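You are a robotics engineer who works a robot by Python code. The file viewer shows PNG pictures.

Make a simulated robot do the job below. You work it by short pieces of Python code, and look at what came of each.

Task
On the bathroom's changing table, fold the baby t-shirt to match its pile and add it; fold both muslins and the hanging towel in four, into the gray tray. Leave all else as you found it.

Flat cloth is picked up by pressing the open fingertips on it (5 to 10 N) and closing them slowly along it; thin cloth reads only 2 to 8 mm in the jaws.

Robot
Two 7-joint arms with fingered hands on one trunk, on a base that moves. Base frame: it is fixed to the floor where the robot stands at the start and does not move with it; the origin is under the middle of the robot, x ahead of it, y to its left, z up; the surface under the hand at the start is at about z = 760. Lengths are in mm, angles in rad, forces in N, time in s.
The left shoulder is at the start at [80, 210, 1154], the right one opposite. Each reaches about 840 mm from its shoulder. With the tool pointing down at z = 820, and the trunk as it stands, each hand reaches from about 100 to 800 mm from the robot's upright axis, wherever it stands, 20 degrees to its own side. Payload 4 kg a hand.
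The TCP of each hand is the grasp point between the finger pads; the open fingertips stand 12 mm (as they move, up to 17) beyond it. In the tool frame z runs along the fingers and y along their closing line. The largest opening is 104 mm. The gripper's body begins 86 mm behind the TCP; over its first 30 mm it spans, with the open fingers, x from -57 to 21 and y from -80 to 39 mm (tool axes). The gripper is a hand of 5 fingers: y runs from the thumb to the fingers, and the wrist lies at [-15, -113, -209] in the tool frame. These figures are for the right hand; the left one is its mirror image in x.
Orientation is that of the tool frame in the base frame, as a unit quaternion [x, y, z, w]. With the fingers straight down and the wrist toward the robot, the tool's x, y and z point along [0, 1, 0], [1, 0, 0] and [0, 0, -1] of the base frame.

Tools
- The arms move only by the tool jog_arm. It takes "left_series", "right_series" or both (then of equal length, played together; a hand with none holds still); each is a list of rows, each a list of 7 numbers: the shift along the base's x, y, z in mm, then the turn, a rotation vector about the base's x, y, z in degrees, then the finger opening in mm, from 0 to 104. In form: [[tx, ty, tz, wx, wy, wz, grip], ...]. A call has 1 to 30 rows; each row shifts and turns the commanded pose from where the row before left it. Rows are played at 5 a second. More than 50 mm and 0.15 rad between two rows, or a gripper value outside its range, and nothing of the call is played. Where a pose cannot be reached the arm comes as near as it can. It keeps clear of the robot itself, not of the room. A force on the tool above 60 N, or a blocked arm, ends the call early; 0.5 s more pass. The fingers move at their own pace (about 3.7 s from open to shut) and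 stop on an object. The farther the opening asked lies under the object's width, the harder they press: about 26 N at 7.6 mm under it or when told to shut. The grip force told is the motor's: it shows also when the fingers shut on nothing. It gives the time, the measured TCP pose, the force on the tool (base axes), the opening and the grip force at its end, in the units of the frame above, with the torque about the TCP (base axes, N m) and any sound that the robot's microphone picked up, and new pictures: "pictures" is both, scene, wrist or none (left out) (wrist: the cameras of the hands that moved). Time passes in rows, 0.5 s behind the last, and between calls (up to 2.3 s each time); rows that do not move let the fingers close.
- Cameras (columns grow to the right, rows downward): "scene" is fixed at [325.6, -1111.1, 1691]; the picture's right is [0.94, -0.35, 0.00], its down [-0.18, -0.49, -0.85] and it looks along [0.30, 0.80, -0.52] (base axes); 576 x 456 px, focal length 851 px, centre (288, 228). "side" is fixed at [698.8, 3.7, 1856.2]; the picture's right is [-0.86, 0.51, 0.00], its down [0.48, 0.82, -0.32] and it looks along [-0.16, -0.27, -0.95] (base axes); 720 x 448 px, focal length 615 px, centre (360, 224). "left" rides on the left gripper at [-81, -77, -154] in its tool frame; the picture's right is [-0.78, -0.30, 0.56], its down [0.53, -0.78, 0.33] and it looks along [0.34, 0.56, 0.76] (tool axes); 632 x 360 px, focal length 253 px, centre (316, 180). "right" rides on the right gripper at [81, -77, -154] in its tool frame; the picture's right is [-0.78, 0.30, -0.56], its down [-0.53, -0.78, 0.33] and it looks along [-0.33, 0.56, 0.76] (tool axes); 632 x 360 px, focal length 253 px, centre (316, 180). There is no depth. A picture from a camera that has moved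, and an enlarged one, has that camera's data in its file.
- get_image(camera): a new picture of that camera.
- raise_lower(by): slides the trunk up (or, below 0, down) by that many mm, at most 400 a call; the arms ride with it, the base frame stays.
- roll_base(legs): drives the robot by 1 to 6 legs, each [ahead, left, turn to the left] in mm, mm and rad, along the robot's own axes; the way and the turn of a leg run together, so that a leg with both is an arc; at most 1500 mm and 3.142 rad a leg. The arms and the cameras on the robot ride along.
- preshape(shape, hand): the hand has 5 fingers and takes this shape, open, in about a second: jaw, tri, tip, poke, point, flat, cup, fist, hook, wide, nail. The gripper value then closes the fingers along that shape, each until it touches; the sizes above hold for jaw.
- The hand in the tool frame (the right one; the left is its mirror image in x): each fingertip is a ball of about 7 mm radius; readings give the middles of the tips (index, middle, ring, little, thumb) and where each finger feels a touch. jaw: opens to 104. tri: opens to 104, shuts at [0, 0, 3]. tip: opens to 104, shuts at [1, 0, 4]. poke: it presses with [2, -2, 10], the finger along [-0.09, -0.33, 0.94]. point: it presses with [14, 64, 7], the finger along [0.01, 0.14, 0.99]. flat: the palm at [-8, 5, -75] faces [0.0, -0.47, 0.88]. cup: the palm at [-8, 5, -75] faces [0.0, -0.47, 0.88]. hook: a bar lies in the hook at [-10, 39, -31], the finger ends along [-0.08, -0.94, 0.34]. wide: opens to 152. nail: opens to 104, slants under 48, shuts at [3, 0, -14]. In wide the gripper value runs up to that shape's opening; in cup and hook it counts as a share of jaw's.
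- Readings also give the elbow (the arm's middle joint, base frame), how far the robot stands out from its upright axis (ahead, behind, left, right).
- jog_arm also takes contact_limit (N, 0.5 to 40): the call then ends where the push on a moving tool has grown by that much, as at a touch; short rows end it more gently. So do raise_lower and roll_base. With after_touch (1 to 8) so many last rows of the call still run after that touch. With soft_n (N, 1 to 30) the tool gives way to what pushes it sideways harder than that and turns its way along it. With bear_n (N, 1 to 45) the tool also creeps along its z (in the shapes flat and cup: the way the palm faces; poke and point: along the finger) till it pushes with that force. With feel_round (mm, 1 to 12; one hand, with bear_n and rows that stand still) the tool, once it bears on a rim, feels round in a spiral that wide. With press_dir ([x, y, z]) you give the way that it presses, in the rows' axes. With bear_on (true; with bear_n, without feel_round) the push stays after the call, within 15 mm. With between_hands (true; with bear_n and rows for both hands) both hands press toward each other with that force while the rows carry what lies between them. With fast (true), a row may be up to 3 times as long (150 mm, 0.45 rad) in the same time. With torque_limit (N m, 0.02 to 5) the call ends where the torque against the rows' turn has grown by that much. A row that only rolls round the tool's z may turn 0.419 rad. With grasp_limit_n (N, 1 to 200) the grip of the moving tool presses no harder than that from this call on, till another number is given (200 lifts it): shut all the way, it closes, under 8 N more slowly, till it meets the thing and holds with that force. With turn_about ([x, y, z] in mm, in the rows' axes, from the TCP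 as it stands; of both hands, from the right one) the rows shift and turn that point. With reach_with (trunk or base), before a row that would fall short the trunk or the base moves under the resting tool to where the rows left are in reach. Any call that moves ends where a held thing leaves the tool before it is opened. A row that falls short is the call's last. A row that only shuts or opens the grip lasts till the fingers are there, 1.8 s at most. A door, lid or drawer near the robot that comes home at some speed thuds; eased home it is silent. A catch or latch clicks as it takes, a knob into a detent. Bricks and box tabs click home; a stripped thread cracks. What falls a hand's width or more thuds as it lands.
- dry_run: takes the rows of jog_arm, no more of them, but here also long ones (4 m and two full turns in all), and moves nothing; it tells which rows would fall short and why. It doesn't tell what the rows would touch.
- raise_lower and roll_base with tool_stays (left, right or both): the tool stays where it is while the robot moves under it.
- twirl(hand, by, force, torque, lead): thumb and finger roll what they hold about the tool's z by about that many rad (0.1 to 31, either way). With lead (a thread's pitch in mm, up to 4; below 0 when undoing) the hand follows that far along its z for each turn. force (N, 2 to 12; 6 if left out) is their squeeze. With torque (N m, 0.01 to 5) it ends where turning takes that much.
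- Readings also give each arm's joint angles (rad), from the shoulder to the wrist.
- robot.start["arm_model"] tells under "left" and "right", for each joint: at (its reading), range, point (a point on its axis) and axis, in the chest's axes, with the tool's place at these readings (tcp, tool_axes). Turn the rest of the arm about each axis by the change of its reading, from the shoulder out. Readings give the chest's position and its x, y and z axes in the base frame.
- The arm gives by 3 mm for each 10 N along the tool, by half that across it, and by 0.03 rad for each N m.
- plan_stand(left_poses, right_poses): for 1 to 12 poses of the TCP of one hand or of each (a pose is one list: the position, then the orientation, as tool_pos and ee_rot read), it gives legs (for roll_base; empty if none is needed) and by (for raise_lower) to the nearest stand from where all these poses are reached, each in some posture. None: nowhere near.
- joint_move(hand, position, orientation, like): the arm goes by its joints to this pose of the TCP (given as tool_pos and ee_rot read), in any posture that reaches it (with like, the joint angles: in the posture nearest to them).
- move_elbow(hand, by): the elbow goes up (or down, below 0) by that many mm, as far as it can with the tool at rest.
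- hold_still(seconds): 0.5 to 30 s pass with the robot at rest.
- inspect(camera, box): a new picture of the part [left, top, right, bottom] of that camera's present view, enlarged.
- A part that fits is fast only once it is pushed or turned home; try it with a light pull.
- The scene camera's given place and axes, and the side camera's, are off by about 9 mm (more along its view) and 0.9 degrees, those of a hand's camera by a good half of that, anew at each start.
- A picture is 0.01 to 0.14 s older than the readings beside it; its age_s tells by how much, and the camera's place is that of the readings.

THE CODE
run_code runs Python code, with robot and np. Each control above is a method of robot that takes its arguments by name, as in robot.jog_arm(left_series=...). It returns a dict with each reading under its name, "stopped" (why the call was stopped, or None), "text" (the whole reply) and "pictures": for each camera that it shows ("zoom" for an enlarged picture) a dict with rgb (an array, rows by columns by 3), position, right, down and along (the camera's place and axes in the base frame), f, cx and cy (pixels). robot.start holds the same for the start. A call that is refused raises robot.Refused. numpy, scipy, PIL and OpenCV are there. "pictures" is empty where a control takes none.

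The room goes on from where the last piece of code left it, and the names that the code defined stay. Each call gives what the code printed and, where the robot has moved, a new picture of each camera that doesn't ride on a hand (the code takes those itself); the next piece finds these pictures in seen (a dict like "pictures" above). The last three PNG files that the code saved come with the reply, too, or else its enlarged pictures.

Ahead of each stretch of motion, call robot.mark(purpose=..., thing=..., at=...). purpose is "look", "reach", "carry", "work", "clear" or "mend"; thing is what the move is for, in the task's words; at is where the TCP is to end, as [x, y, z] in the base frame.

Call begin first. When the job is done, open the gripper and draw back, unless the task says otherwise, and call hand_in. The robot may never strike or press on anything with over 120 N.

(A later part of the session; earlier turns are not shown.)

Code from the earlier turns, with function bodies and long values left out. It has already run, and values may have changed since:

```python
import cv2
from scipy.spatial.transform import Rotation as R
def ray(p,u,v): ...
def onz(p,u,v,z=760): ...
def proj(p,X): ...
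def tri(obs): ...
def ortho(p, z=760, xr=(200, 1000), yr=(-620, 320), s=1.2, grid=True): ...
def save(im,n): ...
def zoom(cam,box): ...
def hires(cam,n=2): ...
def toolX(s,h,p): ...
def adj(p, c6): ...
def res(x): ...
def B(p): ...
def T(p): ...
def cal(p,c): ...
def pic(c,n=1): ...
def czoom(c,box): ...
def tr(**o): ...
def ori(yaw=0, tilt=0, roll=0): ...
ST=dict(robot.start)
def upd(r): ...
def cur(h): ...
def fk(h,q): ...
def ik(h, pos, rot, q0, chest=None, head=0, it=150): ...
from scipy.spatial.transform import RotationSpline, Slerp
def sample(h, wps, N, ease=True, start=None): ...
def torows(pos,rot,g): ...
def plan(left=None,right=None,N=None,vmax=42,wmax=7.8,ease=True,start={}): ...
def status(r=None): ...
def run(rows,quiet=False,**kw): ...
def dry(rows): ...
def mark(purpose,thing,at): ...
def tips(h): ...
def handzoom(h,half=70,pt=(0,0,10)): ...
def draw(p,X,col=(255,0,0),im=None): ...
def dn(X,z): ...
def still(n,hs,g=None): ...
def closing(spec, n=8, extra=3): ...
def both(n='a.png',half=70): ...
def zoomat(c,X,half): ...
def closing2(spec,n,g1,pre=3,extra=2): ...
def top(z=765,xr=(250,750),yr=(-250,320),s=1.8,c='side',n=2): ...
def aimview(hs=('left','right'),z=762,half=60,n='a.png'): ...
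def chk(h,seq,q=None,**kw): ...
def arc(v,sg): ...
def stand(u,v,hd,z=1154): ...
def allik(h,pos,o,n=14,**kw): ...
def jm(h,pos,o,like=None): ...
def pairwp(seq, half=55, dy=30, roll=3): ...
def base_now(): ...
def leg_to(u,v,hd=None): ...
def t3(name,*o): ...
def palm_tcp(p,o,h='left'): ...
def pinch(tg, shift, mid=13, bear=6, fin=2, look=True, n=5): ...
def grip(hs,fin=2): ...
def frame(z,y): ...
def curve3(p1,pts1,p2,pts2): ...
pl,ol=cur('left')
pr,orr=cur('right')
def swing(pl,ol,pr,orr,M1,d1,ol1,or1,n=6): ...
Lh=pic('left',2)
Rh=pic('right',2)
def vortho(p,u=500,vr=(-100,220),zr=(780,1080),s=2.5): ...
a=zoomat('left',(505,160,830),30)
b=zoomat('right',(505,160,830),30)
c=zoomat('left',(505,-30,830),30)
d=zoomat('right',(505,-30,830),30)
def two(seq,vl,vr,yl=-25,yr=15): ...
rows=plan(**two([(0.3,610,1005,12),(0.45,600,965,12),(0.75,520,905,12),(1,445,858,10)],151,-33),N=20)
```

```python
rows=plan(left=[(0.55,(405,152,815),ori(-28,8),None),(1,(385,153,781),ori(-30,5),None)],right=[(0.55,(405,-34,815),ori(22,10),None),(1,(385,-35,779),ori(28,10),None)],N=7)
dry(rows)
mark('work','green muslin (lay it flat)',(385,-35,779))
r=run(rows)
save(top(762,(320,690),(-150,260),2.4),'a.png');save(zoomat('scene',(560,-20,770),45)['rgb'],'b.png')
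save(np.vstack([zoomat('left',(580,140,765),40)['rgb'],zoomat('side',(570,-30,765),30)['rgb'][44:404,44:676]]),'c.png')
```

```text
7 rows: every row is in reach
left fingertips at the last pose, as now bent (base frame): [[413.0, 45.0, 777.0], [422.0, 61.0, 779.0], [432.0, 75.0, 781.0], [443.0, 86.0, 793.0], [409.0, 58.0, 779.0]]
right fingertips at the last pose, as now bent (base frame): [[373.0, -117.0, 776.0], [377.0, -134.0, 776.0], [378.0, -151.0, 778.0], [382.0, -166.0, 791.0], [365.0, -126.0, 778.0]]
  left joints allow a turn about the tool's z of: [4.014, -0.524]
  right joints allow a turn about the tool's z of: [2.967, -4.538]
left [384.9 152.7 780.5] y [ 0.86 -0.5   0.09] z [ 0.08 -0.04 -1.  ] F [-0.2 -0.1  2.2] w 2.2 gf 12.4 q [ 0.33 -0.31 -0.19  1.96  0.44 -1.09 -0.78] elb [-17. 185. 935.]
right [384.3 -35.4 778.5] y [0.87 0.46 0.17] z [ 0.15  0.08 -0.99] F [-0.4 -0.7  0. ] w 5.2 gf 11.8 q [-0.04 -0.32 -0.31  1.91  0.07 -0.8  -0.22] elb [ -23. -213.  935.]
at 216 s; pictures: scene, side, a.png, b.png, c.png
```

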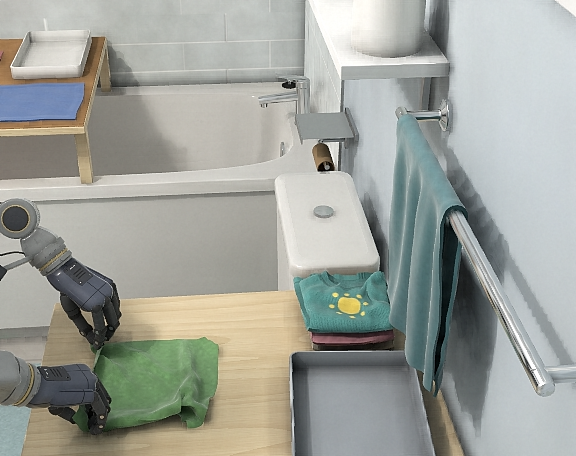

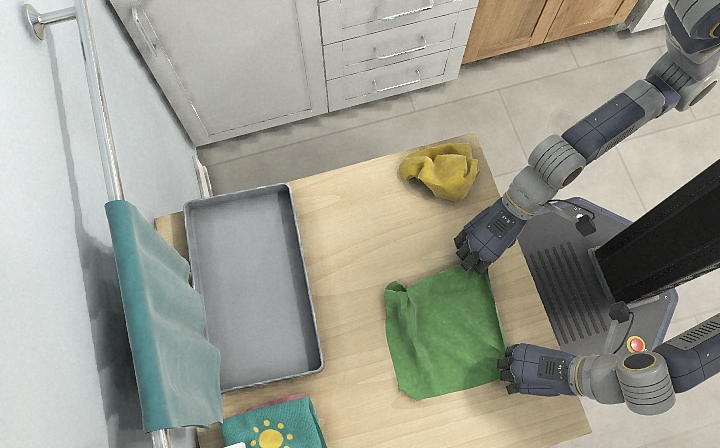

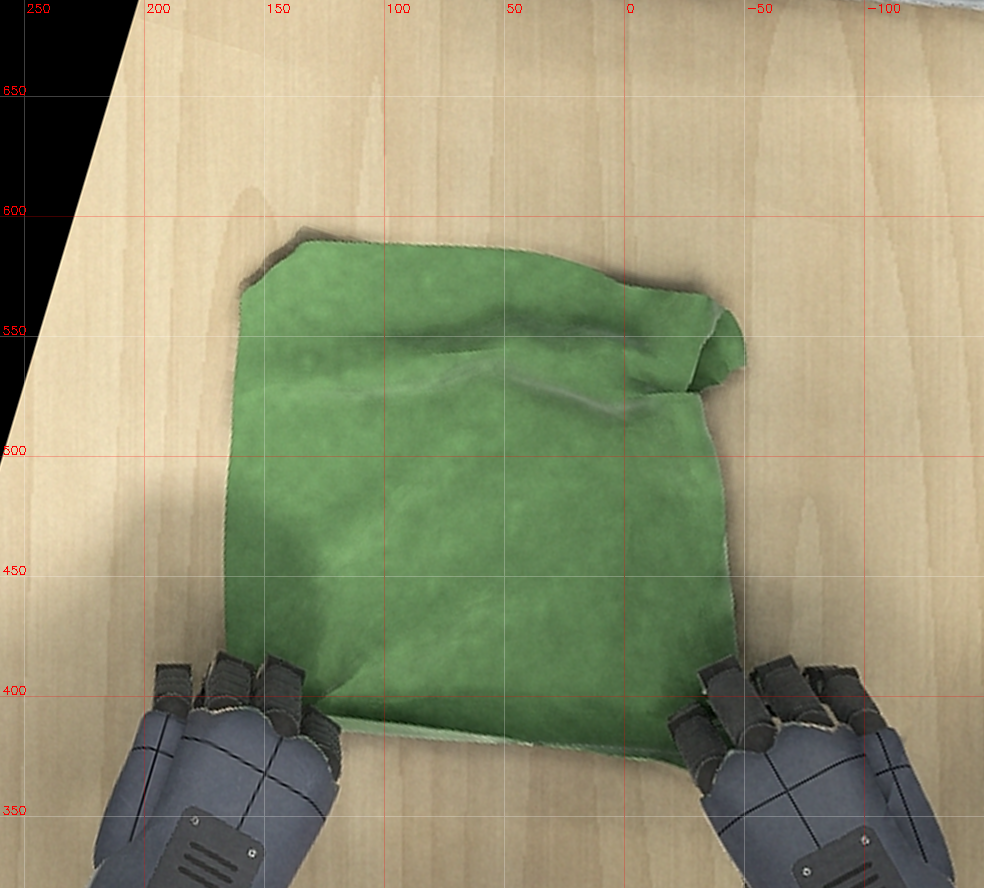

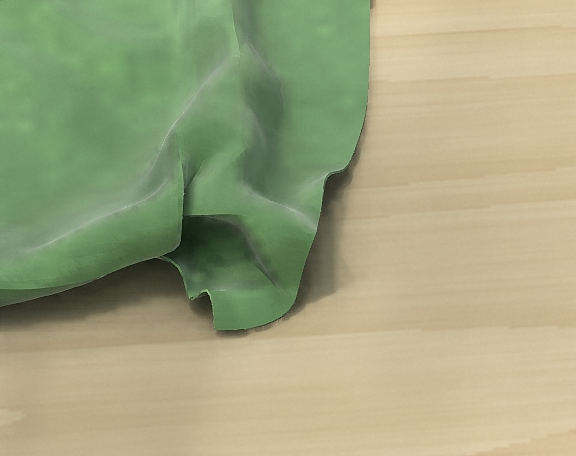

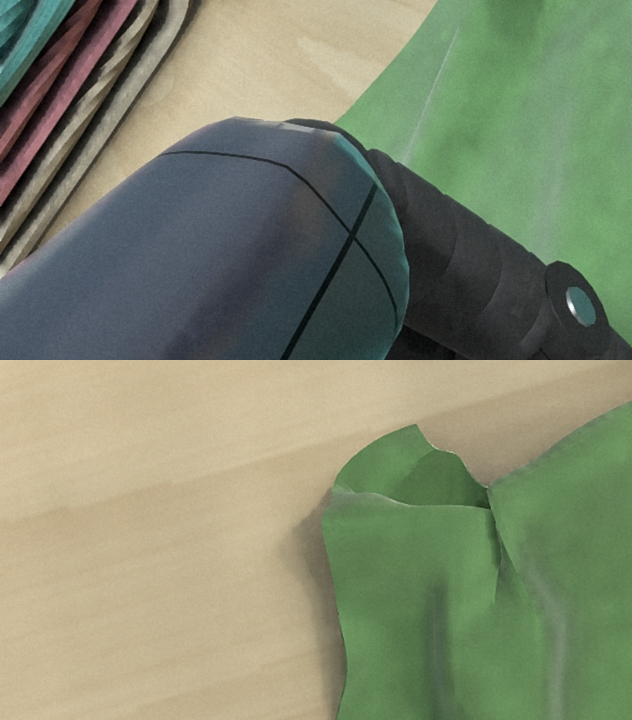

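```python
mark('work','green muslin (smooth it)',(615,-20,773))
rows=plan(left=[(0.25,(378,156,784),None,22),(0.5,(400,135,822),ori(-42,2),34),(0.85,(470,20,810),ori(-68,0),36),(1,(478,6,778),ori(-70,1),36)],N=14)
dry(rows);r=run(rows,quiet=True)
d=B((11,-1.8,0))
r=run({'left':[[0,0,0,0,0,0,36]]*2+[[*map(float,d),0,0,0,36]]*12},bear_n=3.5)
save(top(762,(320,690),(-150,260),2.4),'a.png');save(zoomat('scene',(520,20,770),80)['rgb'],'b.png');save(pic('right',2)['rgb'],'c.png')
```

```text
14 rows: every row is in reach
left fingertips at the last pose, as now bent (base frame): [[461.0, -118.0, 774.0], [478.0, -111.0, 776.0], [494.0, -107.0, 778.0], [510.0, -107.0, 790.0], [466.0, -106.0, 777.0]]
  left joints allow a turn about the tool's z of: [0.349, -2.269]
left [610.9 -16.4 772.6] y [ 0.35 -0.94  0.01] z [-0.   -0.01 -1.  ] F [-3.1  0.2  1.9] w 36.4 gf 0.0 q [-0.12  0.85 -0.36  0.62  0.84 -1.07 -1.07] elb [ 301.  199. 1001.]
right [385.  -35.4 778.5] y [0.87 0.46 0.17] z [ 0.15  0.08 -0.99] F [ 0.9  0.2 -0.2] w 5.2 gf 12.0 q [-0.04 -0.32 -0.32  1.91  0.06 -0.8  -0.22] elb [ -23. -213.  935.]
at 223 s; pictures: scene, side, a.png, b.png, c.png
```

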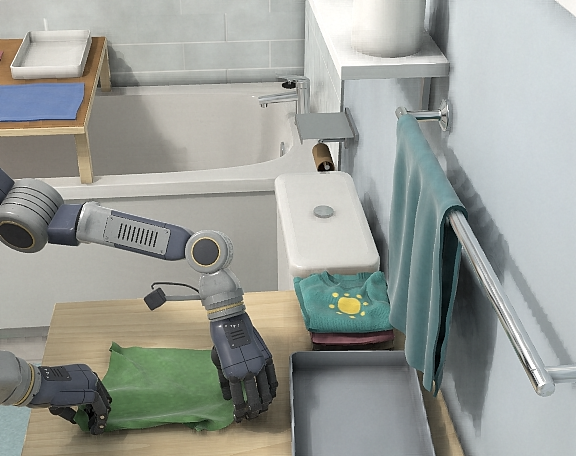

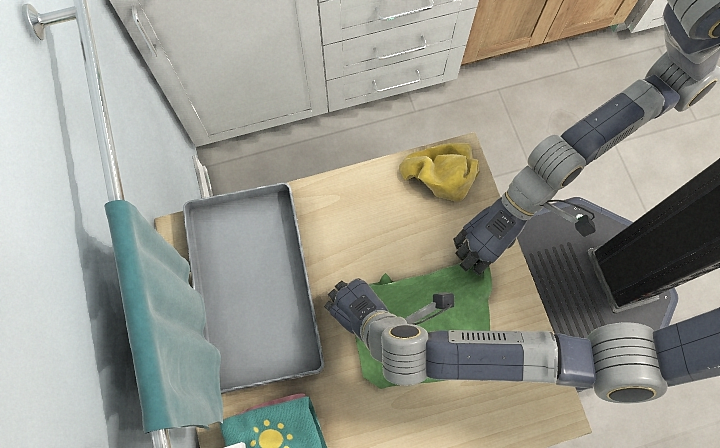

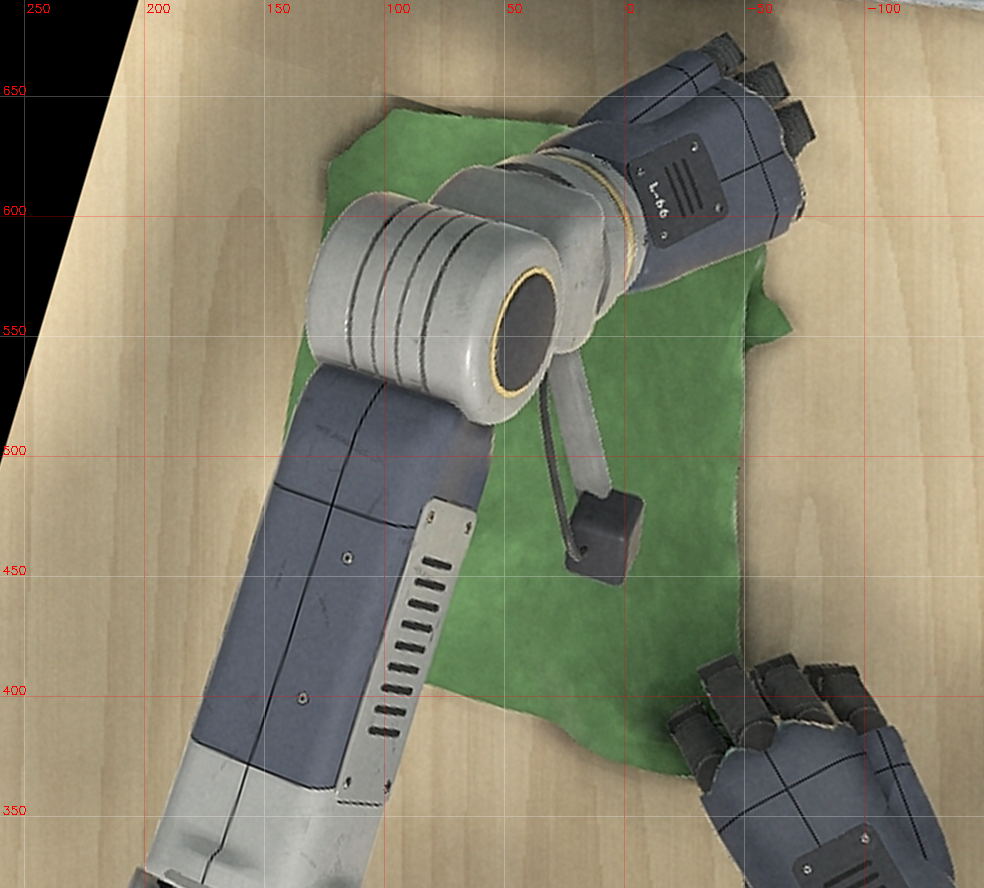

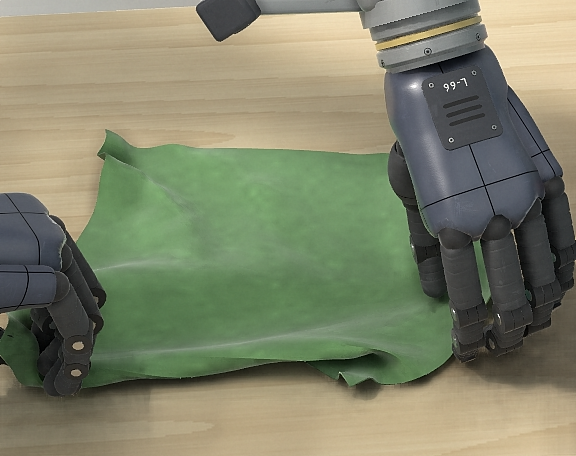

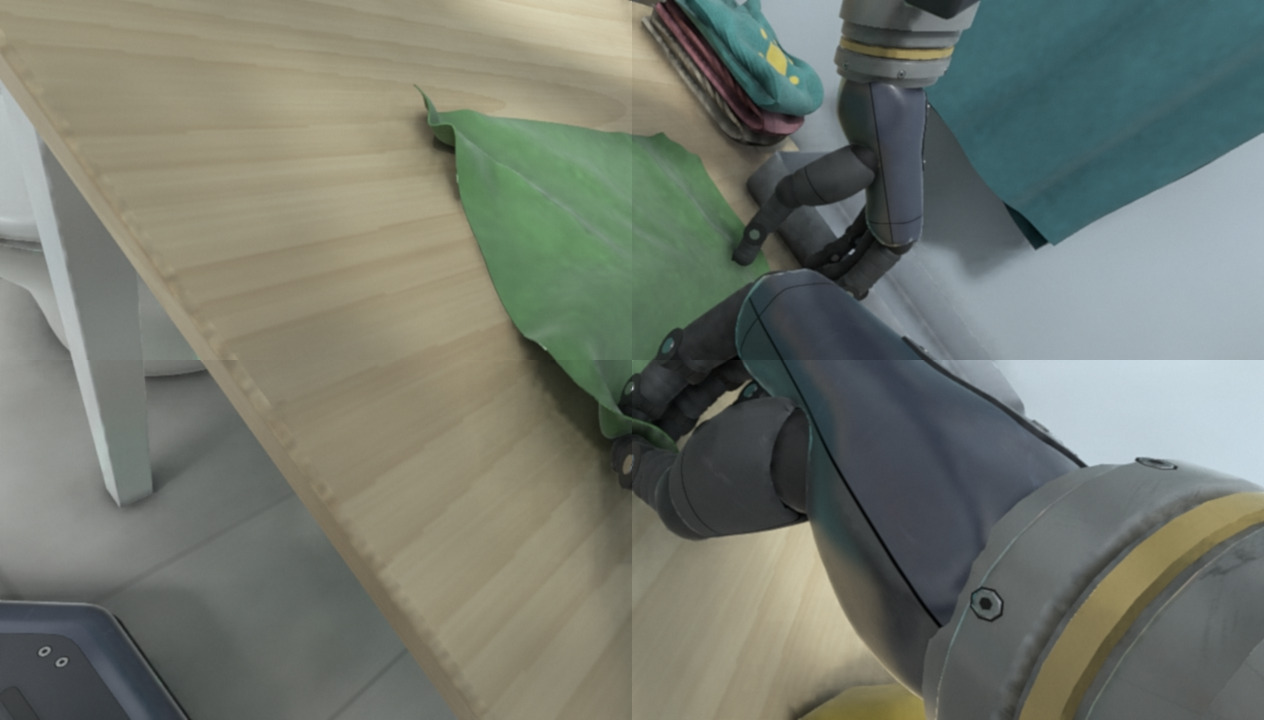

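```python
mark('reach','green muslin (near left corner)',(440,160,800))
rows=plan(left=[(0.3,(606,-5,825),None,None),(1,(450,190,860),ori(-50,0),32)],N=10)
dry(rows);r=run(rows)
save(top(762,(320,690),(-150,260),2.4),'a.png');save(zoomat('scene',(540,10,770),70)['rgb'],'b.png');save(pic('left',2)['rgb'],'c.png')
```

```text
12 rows: every row is in reach
left fingertips at the last pose, as now bent (base frame): [[488.0, 53.0, 855.0], [504.0, 61.0, 855.0], [519.0, 67.0, 859.0], [533.0, 73.0, 871.0], [470.0, 102.0, 856.0]]
  left joints allow a turn about the tool's z of: [2.967, -2.094]
left [450.2 191.4 859.1] y [ 0.64 -0.77  0.  ] z [ 0. -0. -1.] F [-1.3 -0.1  0.9] w 32.1 gf 0.0 q [ 0.45  0.22 -0.25  1.81  0.62 -1.66 -0.9 ] elb [131. 242. 917.]
right [384.8 -34.9 778.6] y [0.87 0.46 0.17] z [ 0.15  0.08 -0.99] F [-0.1 -0.2 -0.3] w 5.2 gf 11.9 q [-0.04 -0.32 -0.32  1.91  0.06 -0.8  -0.22] elb [ -23. -214.  935.]
at 225 s; pictures: scene, side, a.png, b.png, c.png
```

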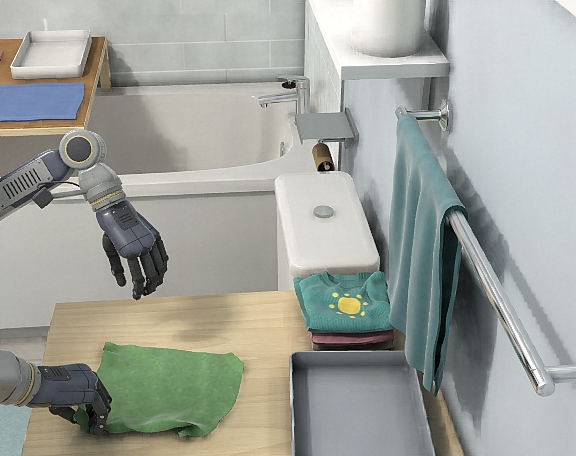

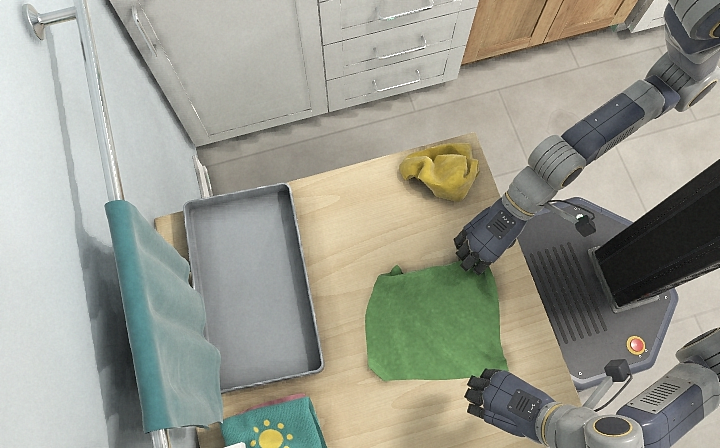

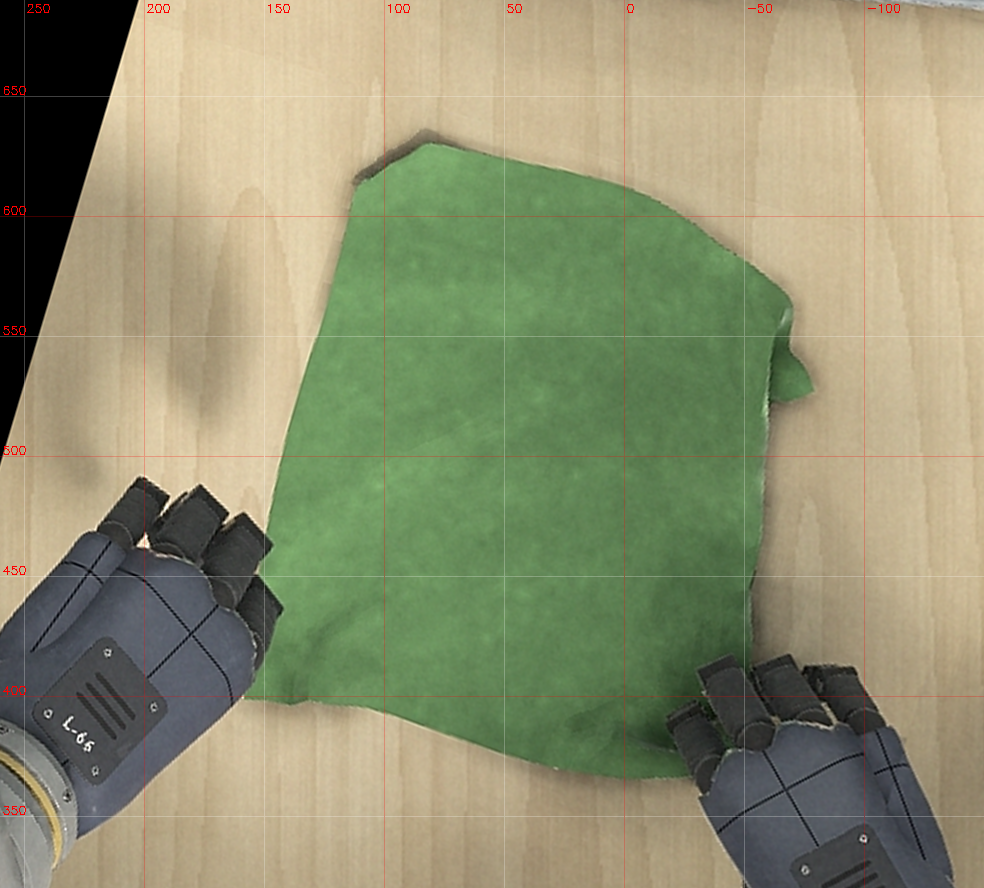

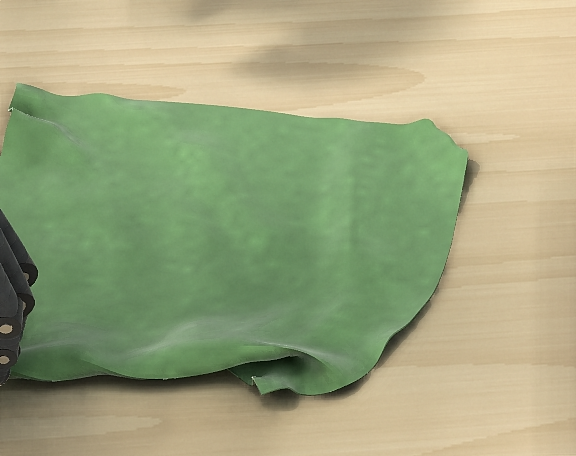

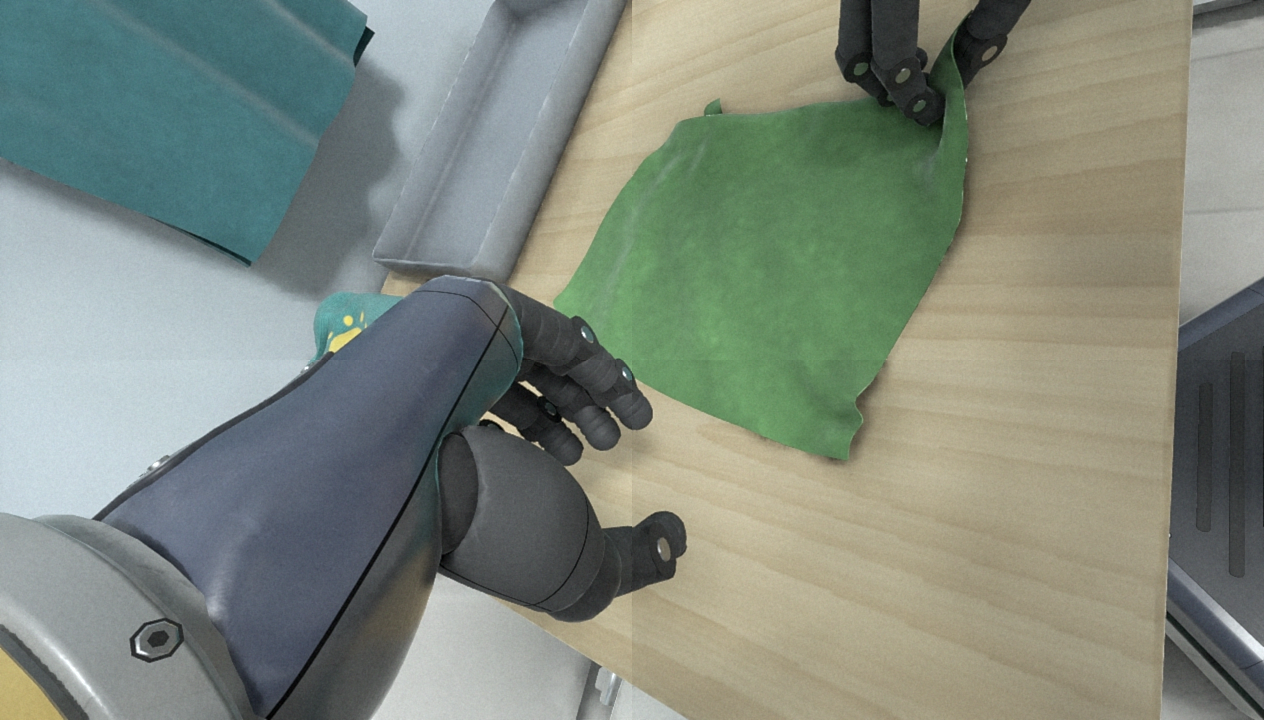

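```python
save(zoomat('scene',(510,-60,765),38)['rgb'],'a.png');save(zoomat('side',(520,-55,765),38)['rgb'],'b.png');save(ortho(pic('left',3),762,(320,690),(-150,260),2.4),'c.png')
```

```text
at 225 s; pictures: a.png, b.png, c.png
```

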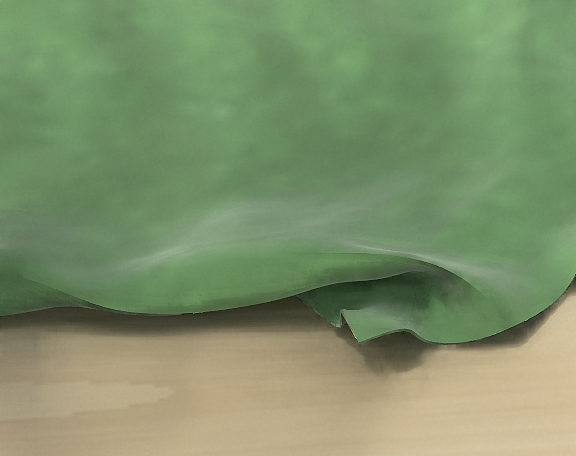

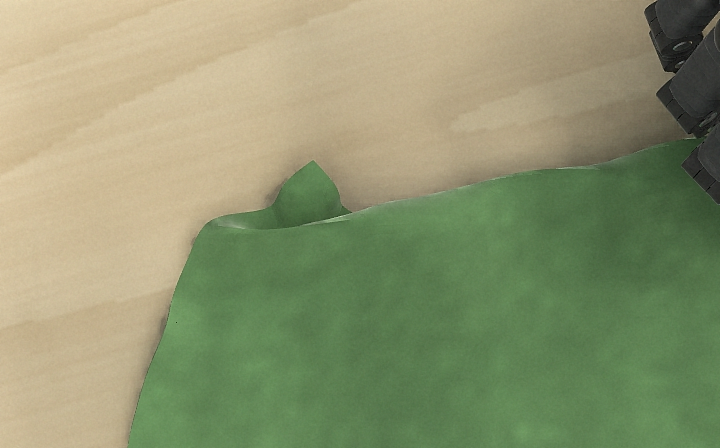

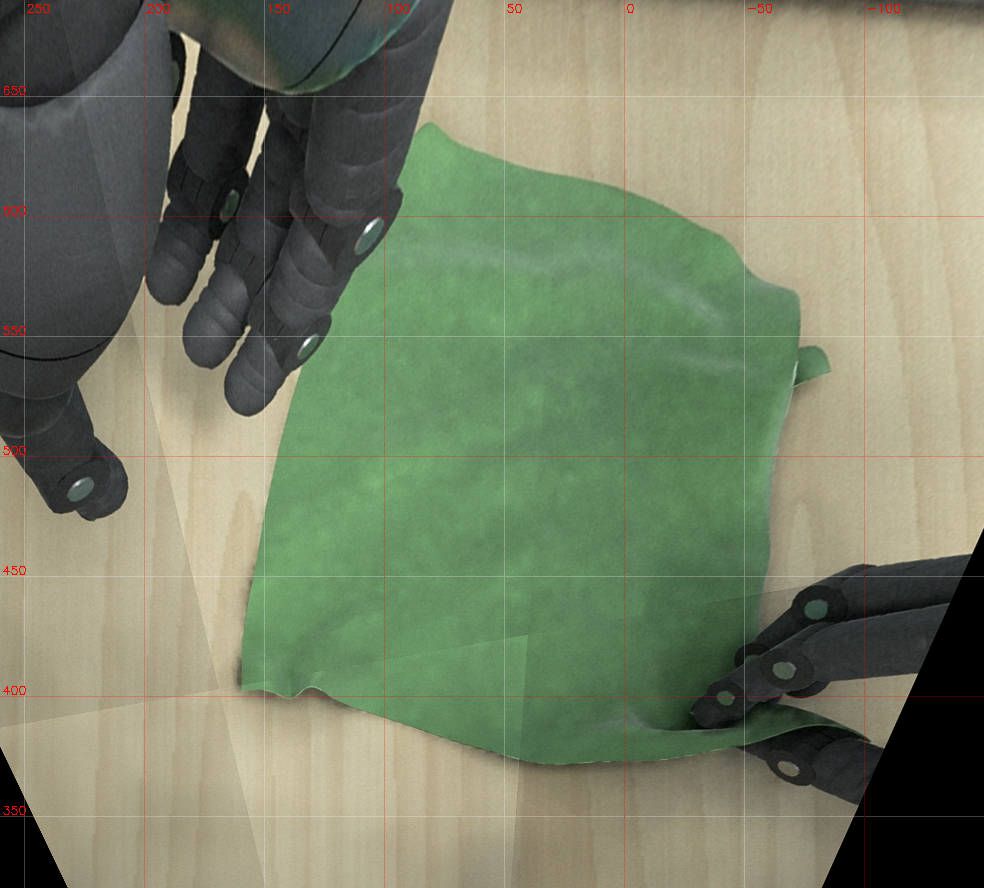

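```python
O=ori(-95,-25)
tipl=np.array(ST['left_fingertips'][0])
tcp=np.array([531,-74,770])-O.apply(tipl);print(tcp,(tcp+O.apply(np.array(ST['left_fingertips']))).round(0))
mark('mend','green muslin (draw out the rolled corner)',tcp+[70,-28,0])
rows=plan(left=[(0.75,tcp+[-5,15,50],ori(-90,-20),32),(1,tcp+[0,0,2],O,32)],N=12)
dry(rows);r=run(rows,quiet=True)
i1=handzoom('left',55)['rgb'];print(tips('left').round(0))
save(i1,'a.png');save(zoomat('scene',(530,-65,765),38)['rgb'],'b.png')
```

```text
[538.97812103 -55.0940528  783.96154524] [[531. -74. 770.]
 [548. -75. 770.]
 [564. -78. 773.]
 [578. -87. 784.]
 [541. -32. 792.]]
12 rows: every row is in reach
left fingertips at the last pose, as now bent (base frame): [[498.0, -198.0, 773.0], [515.0, -204.0, 773.0], [530.0, -212.0, 776.0], [541.0, -223.0, 786.0], [518.0, -160.0, 793.0]]
[[531. -76. 772.]
 [549. -76. 772.]
 [565. -80. 775.]
 [579. -89. 786.]
 [541. -33. 794.]]
at 228 s; pictures: scene, side, a.png, b.png
```

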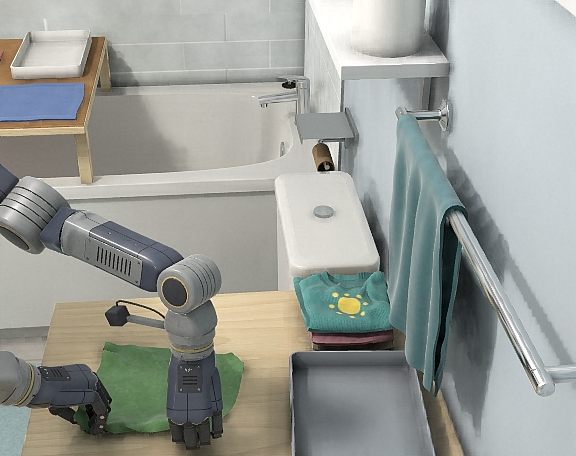

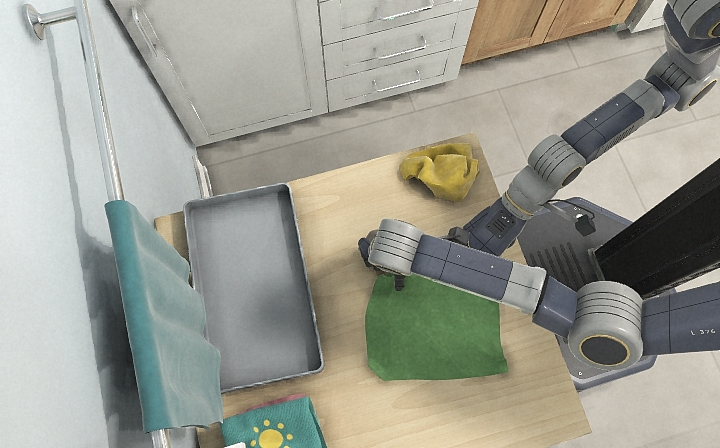

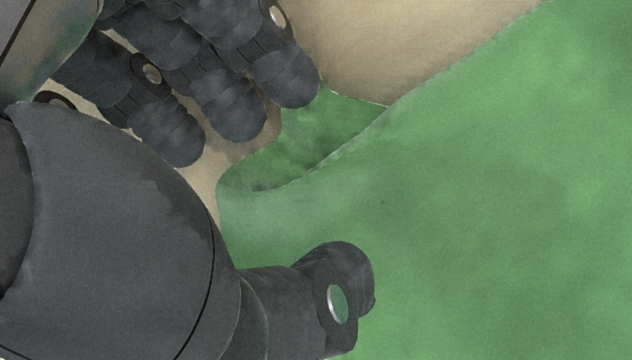

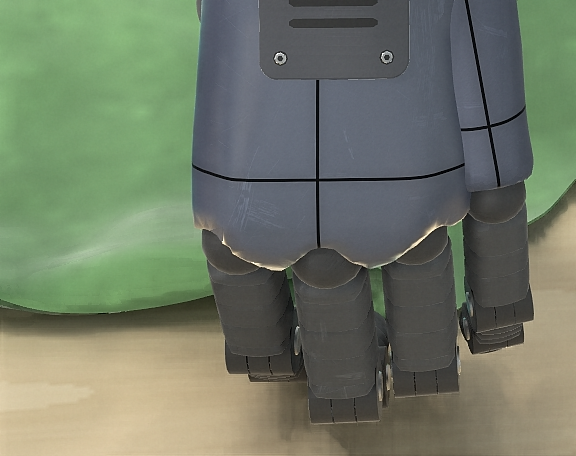

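```python
p,o=cur('left')
run(plan(left=[(1,p+[1,5,-4],None,None)],N=2),quiet=True)
d=B((7.2,-3.6,0))
r=run({'left':[[0,0,0,0,0,0,32]]*2+[[*map(float,d),0,0,0,32]]*9},bear_n=4,press_dir=[0,0,-1])
print(tips('left').round(0))
save(handzoom('left',70)['rgb'],'a.png');save(zoomat('scene',(540,-45,765),60)['rgb'],'b.png');save(top(762,(320,690),(-150,260),2.4),'c.png')
```

```text
left hand out of reach, approached as far as the arm can: row 7 (row 7: joint 4 at its end (1 is at the shoulder); short by 3.0 mm and 0.0 rad)
  left joints allow a turn about the tool's z of: [0.0, -1.92]
left [572.5 -68.3 780.6] y [-0.08 -0.9  -0.42] z [ 0.04  0.42 -0.91] F [-0.8 -0.4  3.3] w 32.1 gf 0.0 q [-0.49  1.22 -0.5   0.04  0.71 -1.18 -1.22] elb [ 338.   96. 1095.]
right [384.6 -35.5 778.6] y [0.87 0.46 0.17] z [ 0.15  0.08 -0.99] F [-0.2 -0.3 -0.9] w 5.2 gf 11.9 q [-0.04 -0.32 -0.32  1.91  0.06 -0.8  -0.22] elb [ -24. -213.  935.]
[[ 565.  -86.  767.]
 [ 582.  -88.  767.]
 [ 598.  -92.  770.]
 [ 612. -100.  781.]
 [ 574.  -45.  788.]]
at 231 s; pictures: scene, side, a.png, b.png, c.png
```

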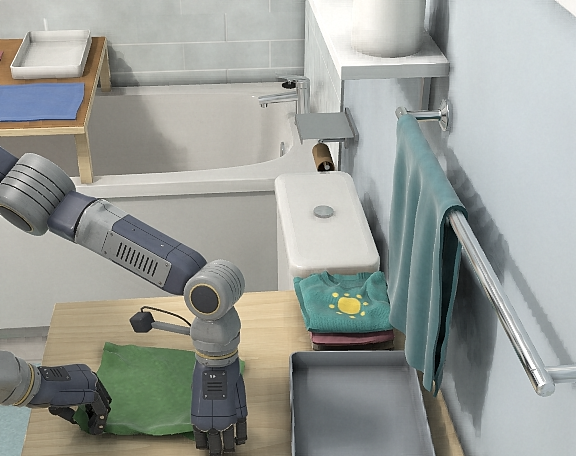

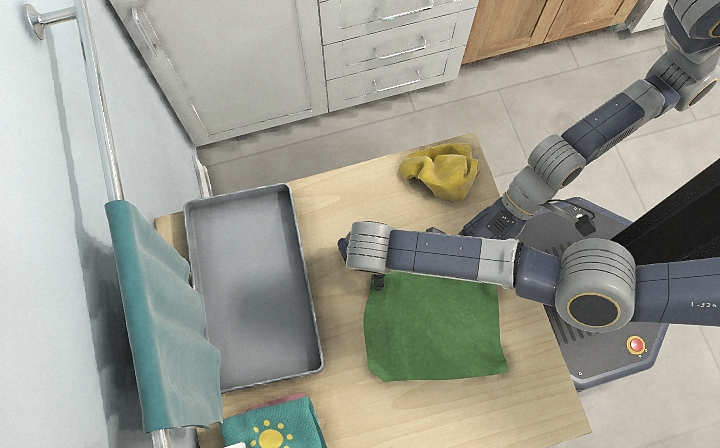

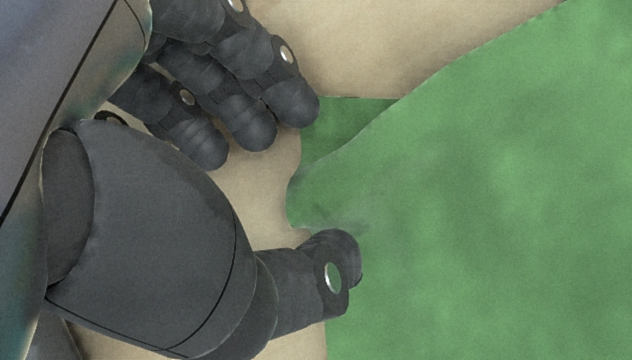

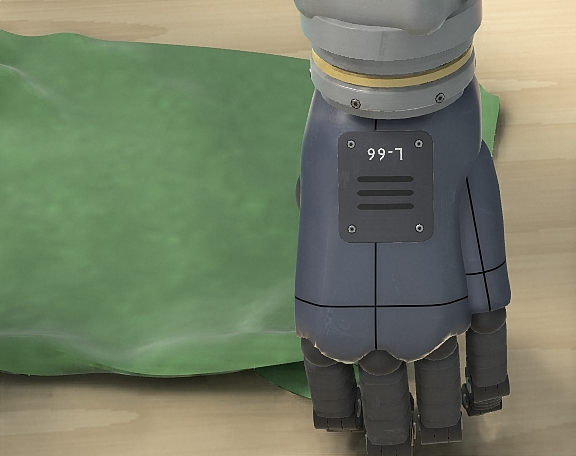

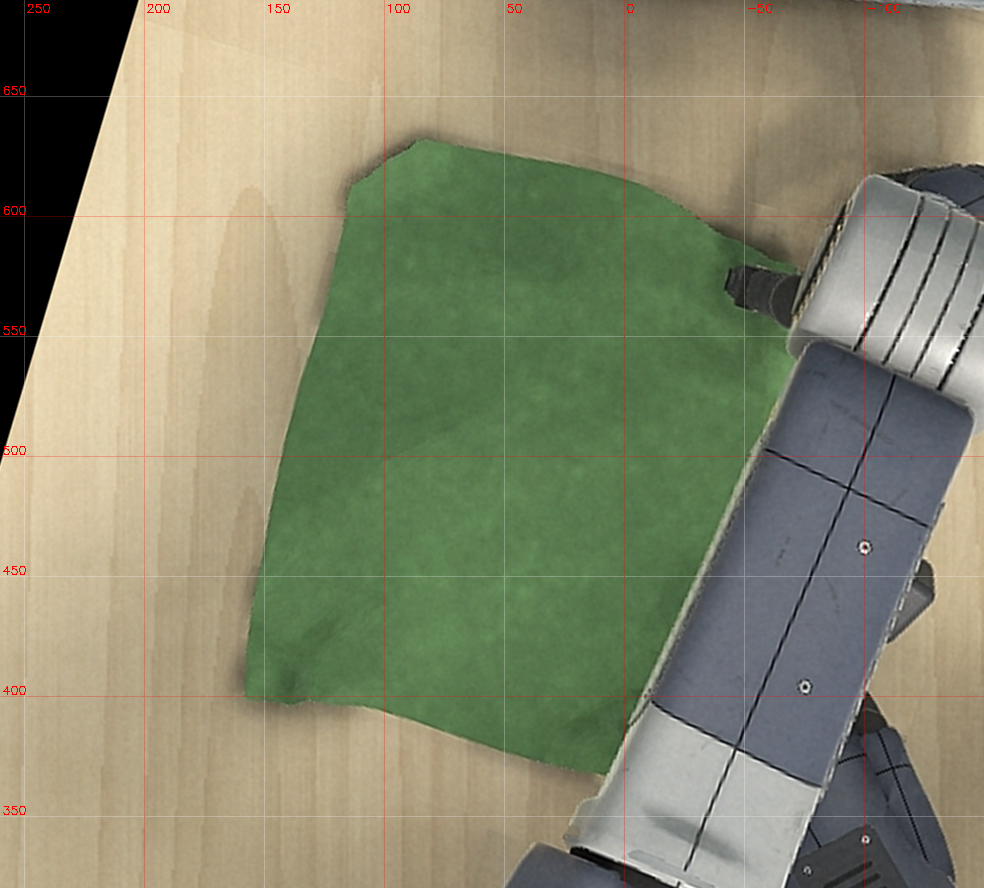

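```python
tipl=np.array(ST['left_fingertips'][0]);t0=tips('left')[0]
wp=[]
for t,(du,dv,yw,tl) in zip((0.33,0.66,1),[(8,-8,-80,-22),(19,-18,-68,-20),(30,-28,-60,-18)]):
    O=ori(yw,tl);wp.append((t,t0+[du,dv,-0.5]-O.apply(tipl),O,32))
rows=plan(left=wp,N=8,ease=False);dry(rows)
r=run(rows,bear_n=4,press_dir=[0,0,-1])
print(tips('left').round(0))
save(handzoom('left',70)['rgb'],'a.png');save(top(762,(320,690),(-150,260),2.4),'c.png')
```

```text
8 rows: every row is in reach
left fingertips at the last pose, as now bent (base frame): [[552.0, -251.0, 766.0], [568.0, -248.0, 766.0], [585.0, -245.0, 769.0], [600.0, -247.0, 780.0], [545.0, -208.0, 781.0]]
  left joints allow a turn about the tool's z of: [0.0, -1.047]
left [590.2 -93.8 779.4] y [ 0.47 -0.83 -0.31] z [-0.15  0.27 -0.95] F [-2.7  0.3  3.1] w 32.6 gf 0.1 q [-0.44  1.14 -0.49  0.21  0.64 -1.03 -0.58] elb [ 333.  112. 1072.]
right [384.9 -35.7 778.7] y [0.87 0.46 0.17] z [ 0.15  0.08 -0.99] F [ 0.9 -1.  -0.7] w 5.2 gf 11.9 q [-0.04 -0.32 -0.32  1.91  0.06 -0.8  -0.22] elb [ -23. -213.  935.]
[[ 596. -115.  768.]
 [ 610. -106.  768.]
 [ 625. -100.  771.]
 [ 641.  -98.  783.]
 [ 578.  -73.  784.]]
at 233 s; pictures: scene, side, a.png, c.png
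```

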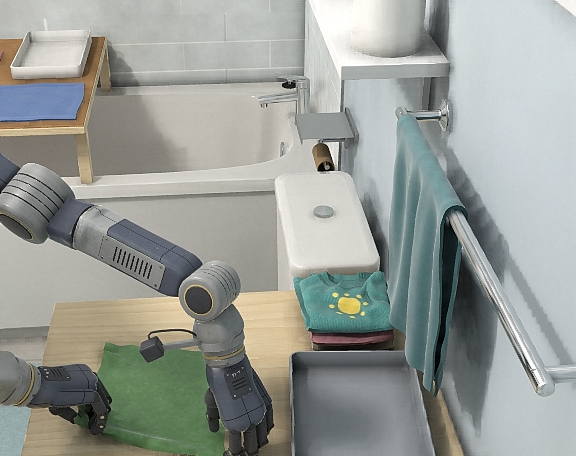

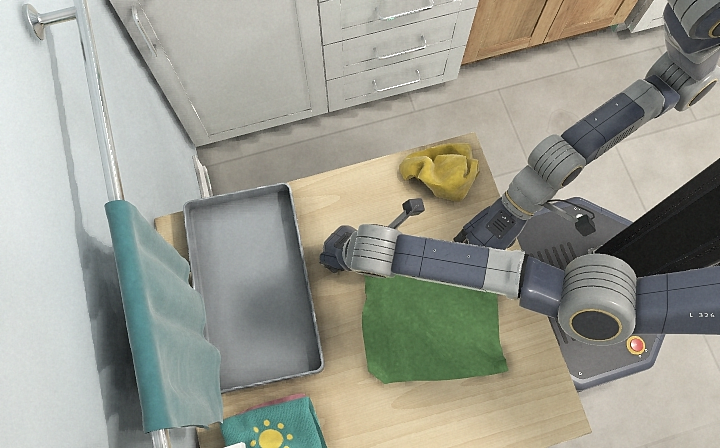

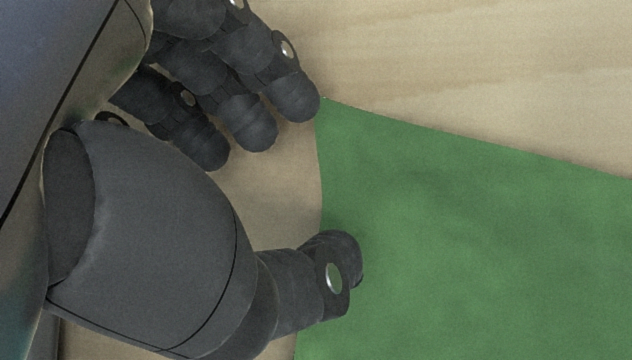

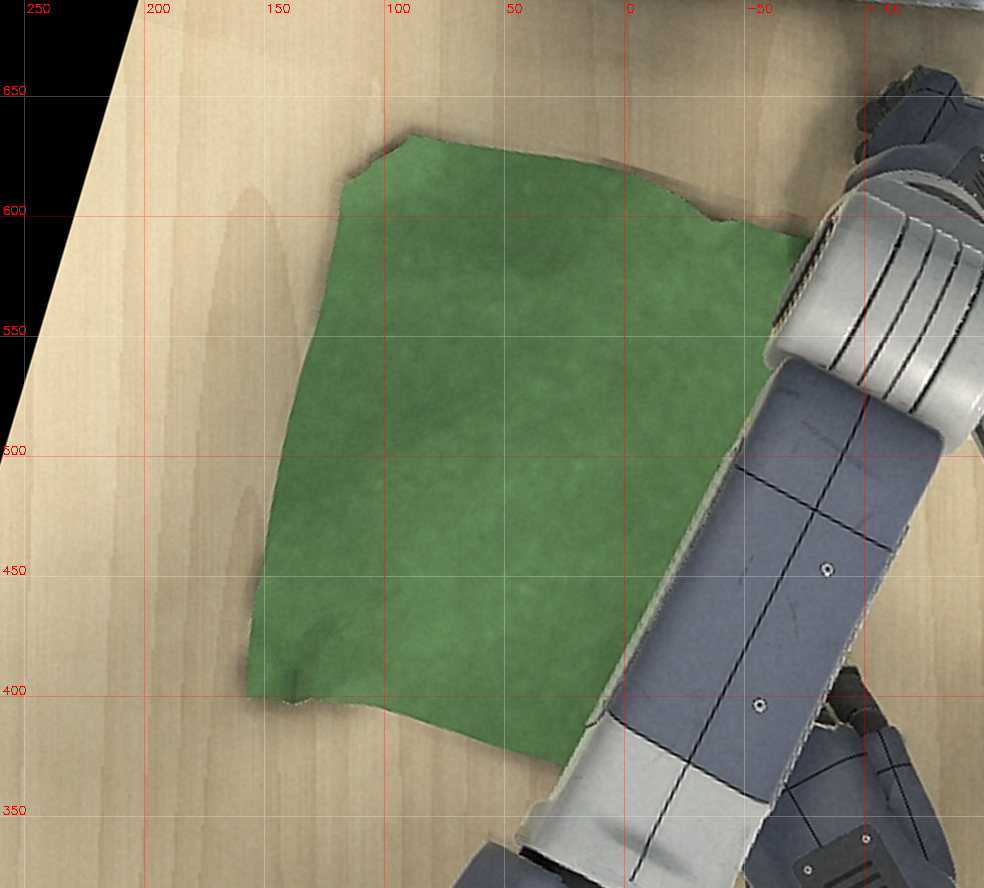

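```python
mark('reach','green muslin (near left corner)',(415,134,772))
p,o=cur('left')
rows=plan(left=[(0.2,p+[-8,8,35],None,None),(0.8,(425,125,825),ori(-57,0),31),(1,(415.5,134,786),ori(-57,1),30)],N=12)
dry(rows);r=run(rows)
aimview(('left',),z=761,half=55);print(tips('left').round(1))
save(top(762,(320,690),(-150,260),2.4),'c.png')
```

```text
19 rows: every row is in reach
left fingertips at the last pose, as now bent (base frame): [[438.0, 8.0, 782.0], [453.0, 15.0, 782.0], [470.0, 19.0, 786.0], [484.0, 22.0, 798.0], [427.0, 55.0, 782.0]]
  left joints allow a turn about the tool's z of: [3.142, -2.269]
left [414.6 135.2 785.3] y [ 0.55 -0.84  0.02] z [ 0.01 -0.01 -1.  ] F [-0.2  0.   1.3] w 30.7 gf 0.1 q [ 0.44  0.01 -0.35  1.76  0.58 -1.44 -1.06] elb [ 73. 216. 914.]
right [384.8 -35.1 778.6] y [0.87 0.46 0.17] z [ 0.15  0.08 -0.99] F [-0.2 -0.5 -0.5] w 5.2 gf 12.1 q [-0.04 -0.32 -0.32  1.91  0.06 -0.8  -0.22] elb [ -23. -214.  935.]
[[421.6 112.9 781. ]
 [436.6 123.4 781.8]
 [450.9 131.3 786. ]
 [463.3 136.9 797.6]
 [402.2 154.6 782.5]]
at 237 s; pictures: scene, side, a.png, c.png
```

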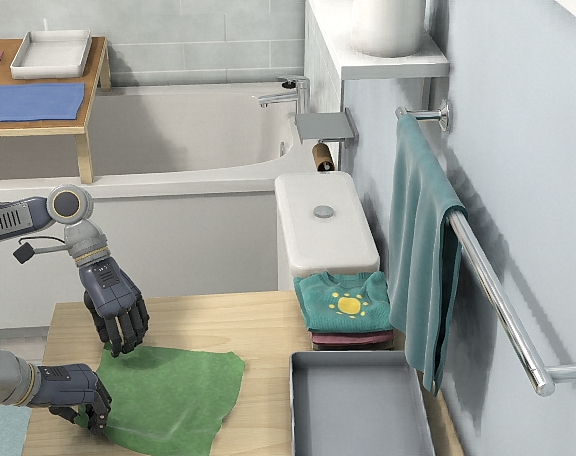

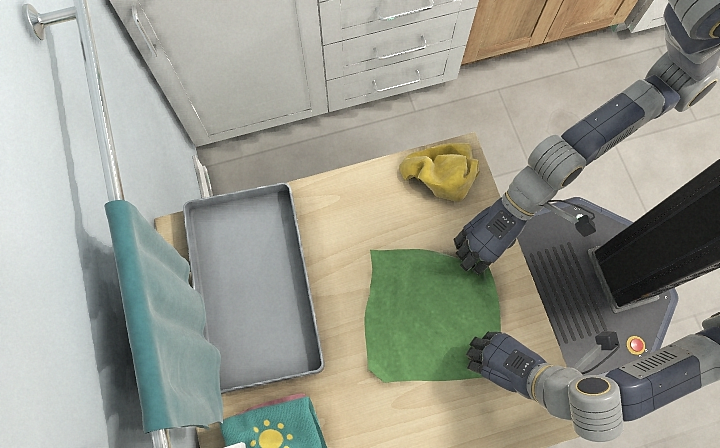

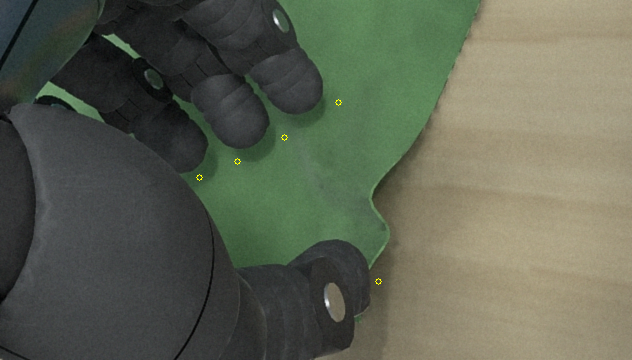

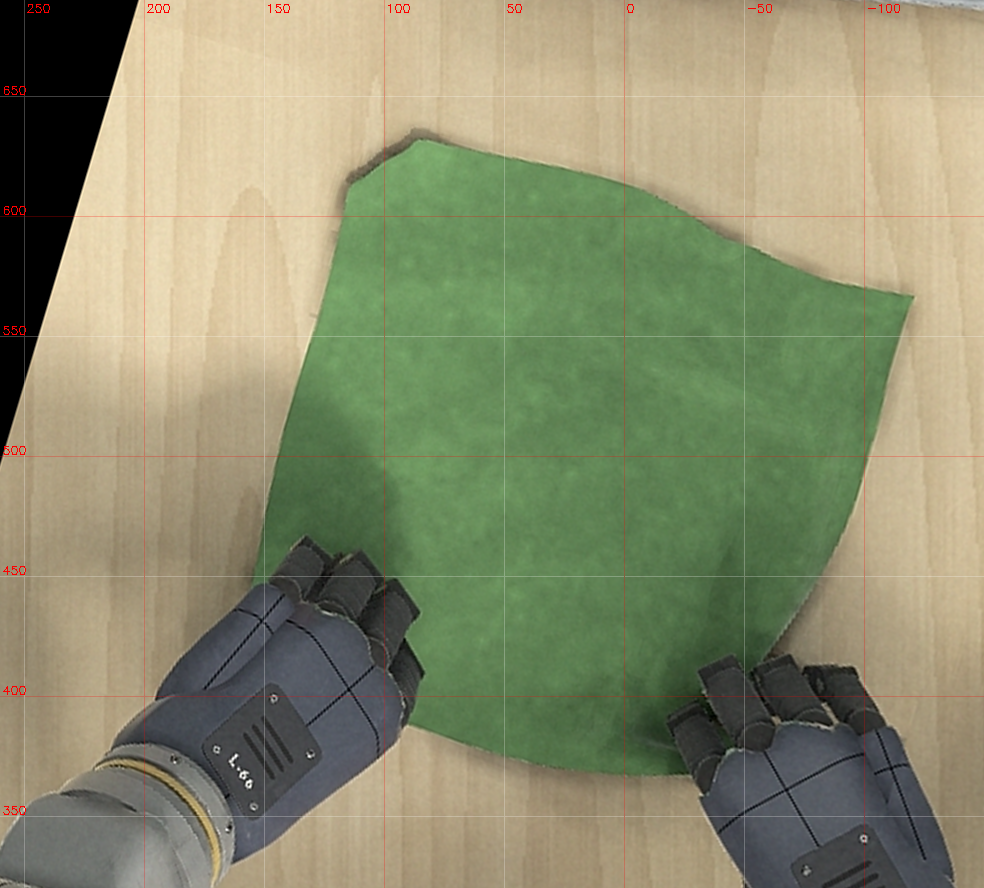

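```python
import inspect as _i
print(cur('left'), cur('right'))
save(top(760,(290,940),(-310,310),1.4),'a.png')
```

```text
(array([414.64056889, 135.22961446, 785.3       ]), Rotation.from_matrix(array([[ 8.36740973e-01,  5.47491698e-01,  1.08344466e-02],
                            [ 5.47598148e-01, -8.36608611e-01, -1.49097242e-02],
                            [ 9.01241155e-04,  1.84085000e-02, -9.99830143e-01]]))) (array([384.7579718 , -35.05300471, 778.6       ]), Rotation.from_matrix(array([[-0.46865143,  0.87055172,  0.1500185 ],
                            [ 0.88338193,  0.46155729,  0.08124804],
                            [ 0.00148849,  0.17060064, -0.98533913]])))
at 237 s; pictures: a.png
```

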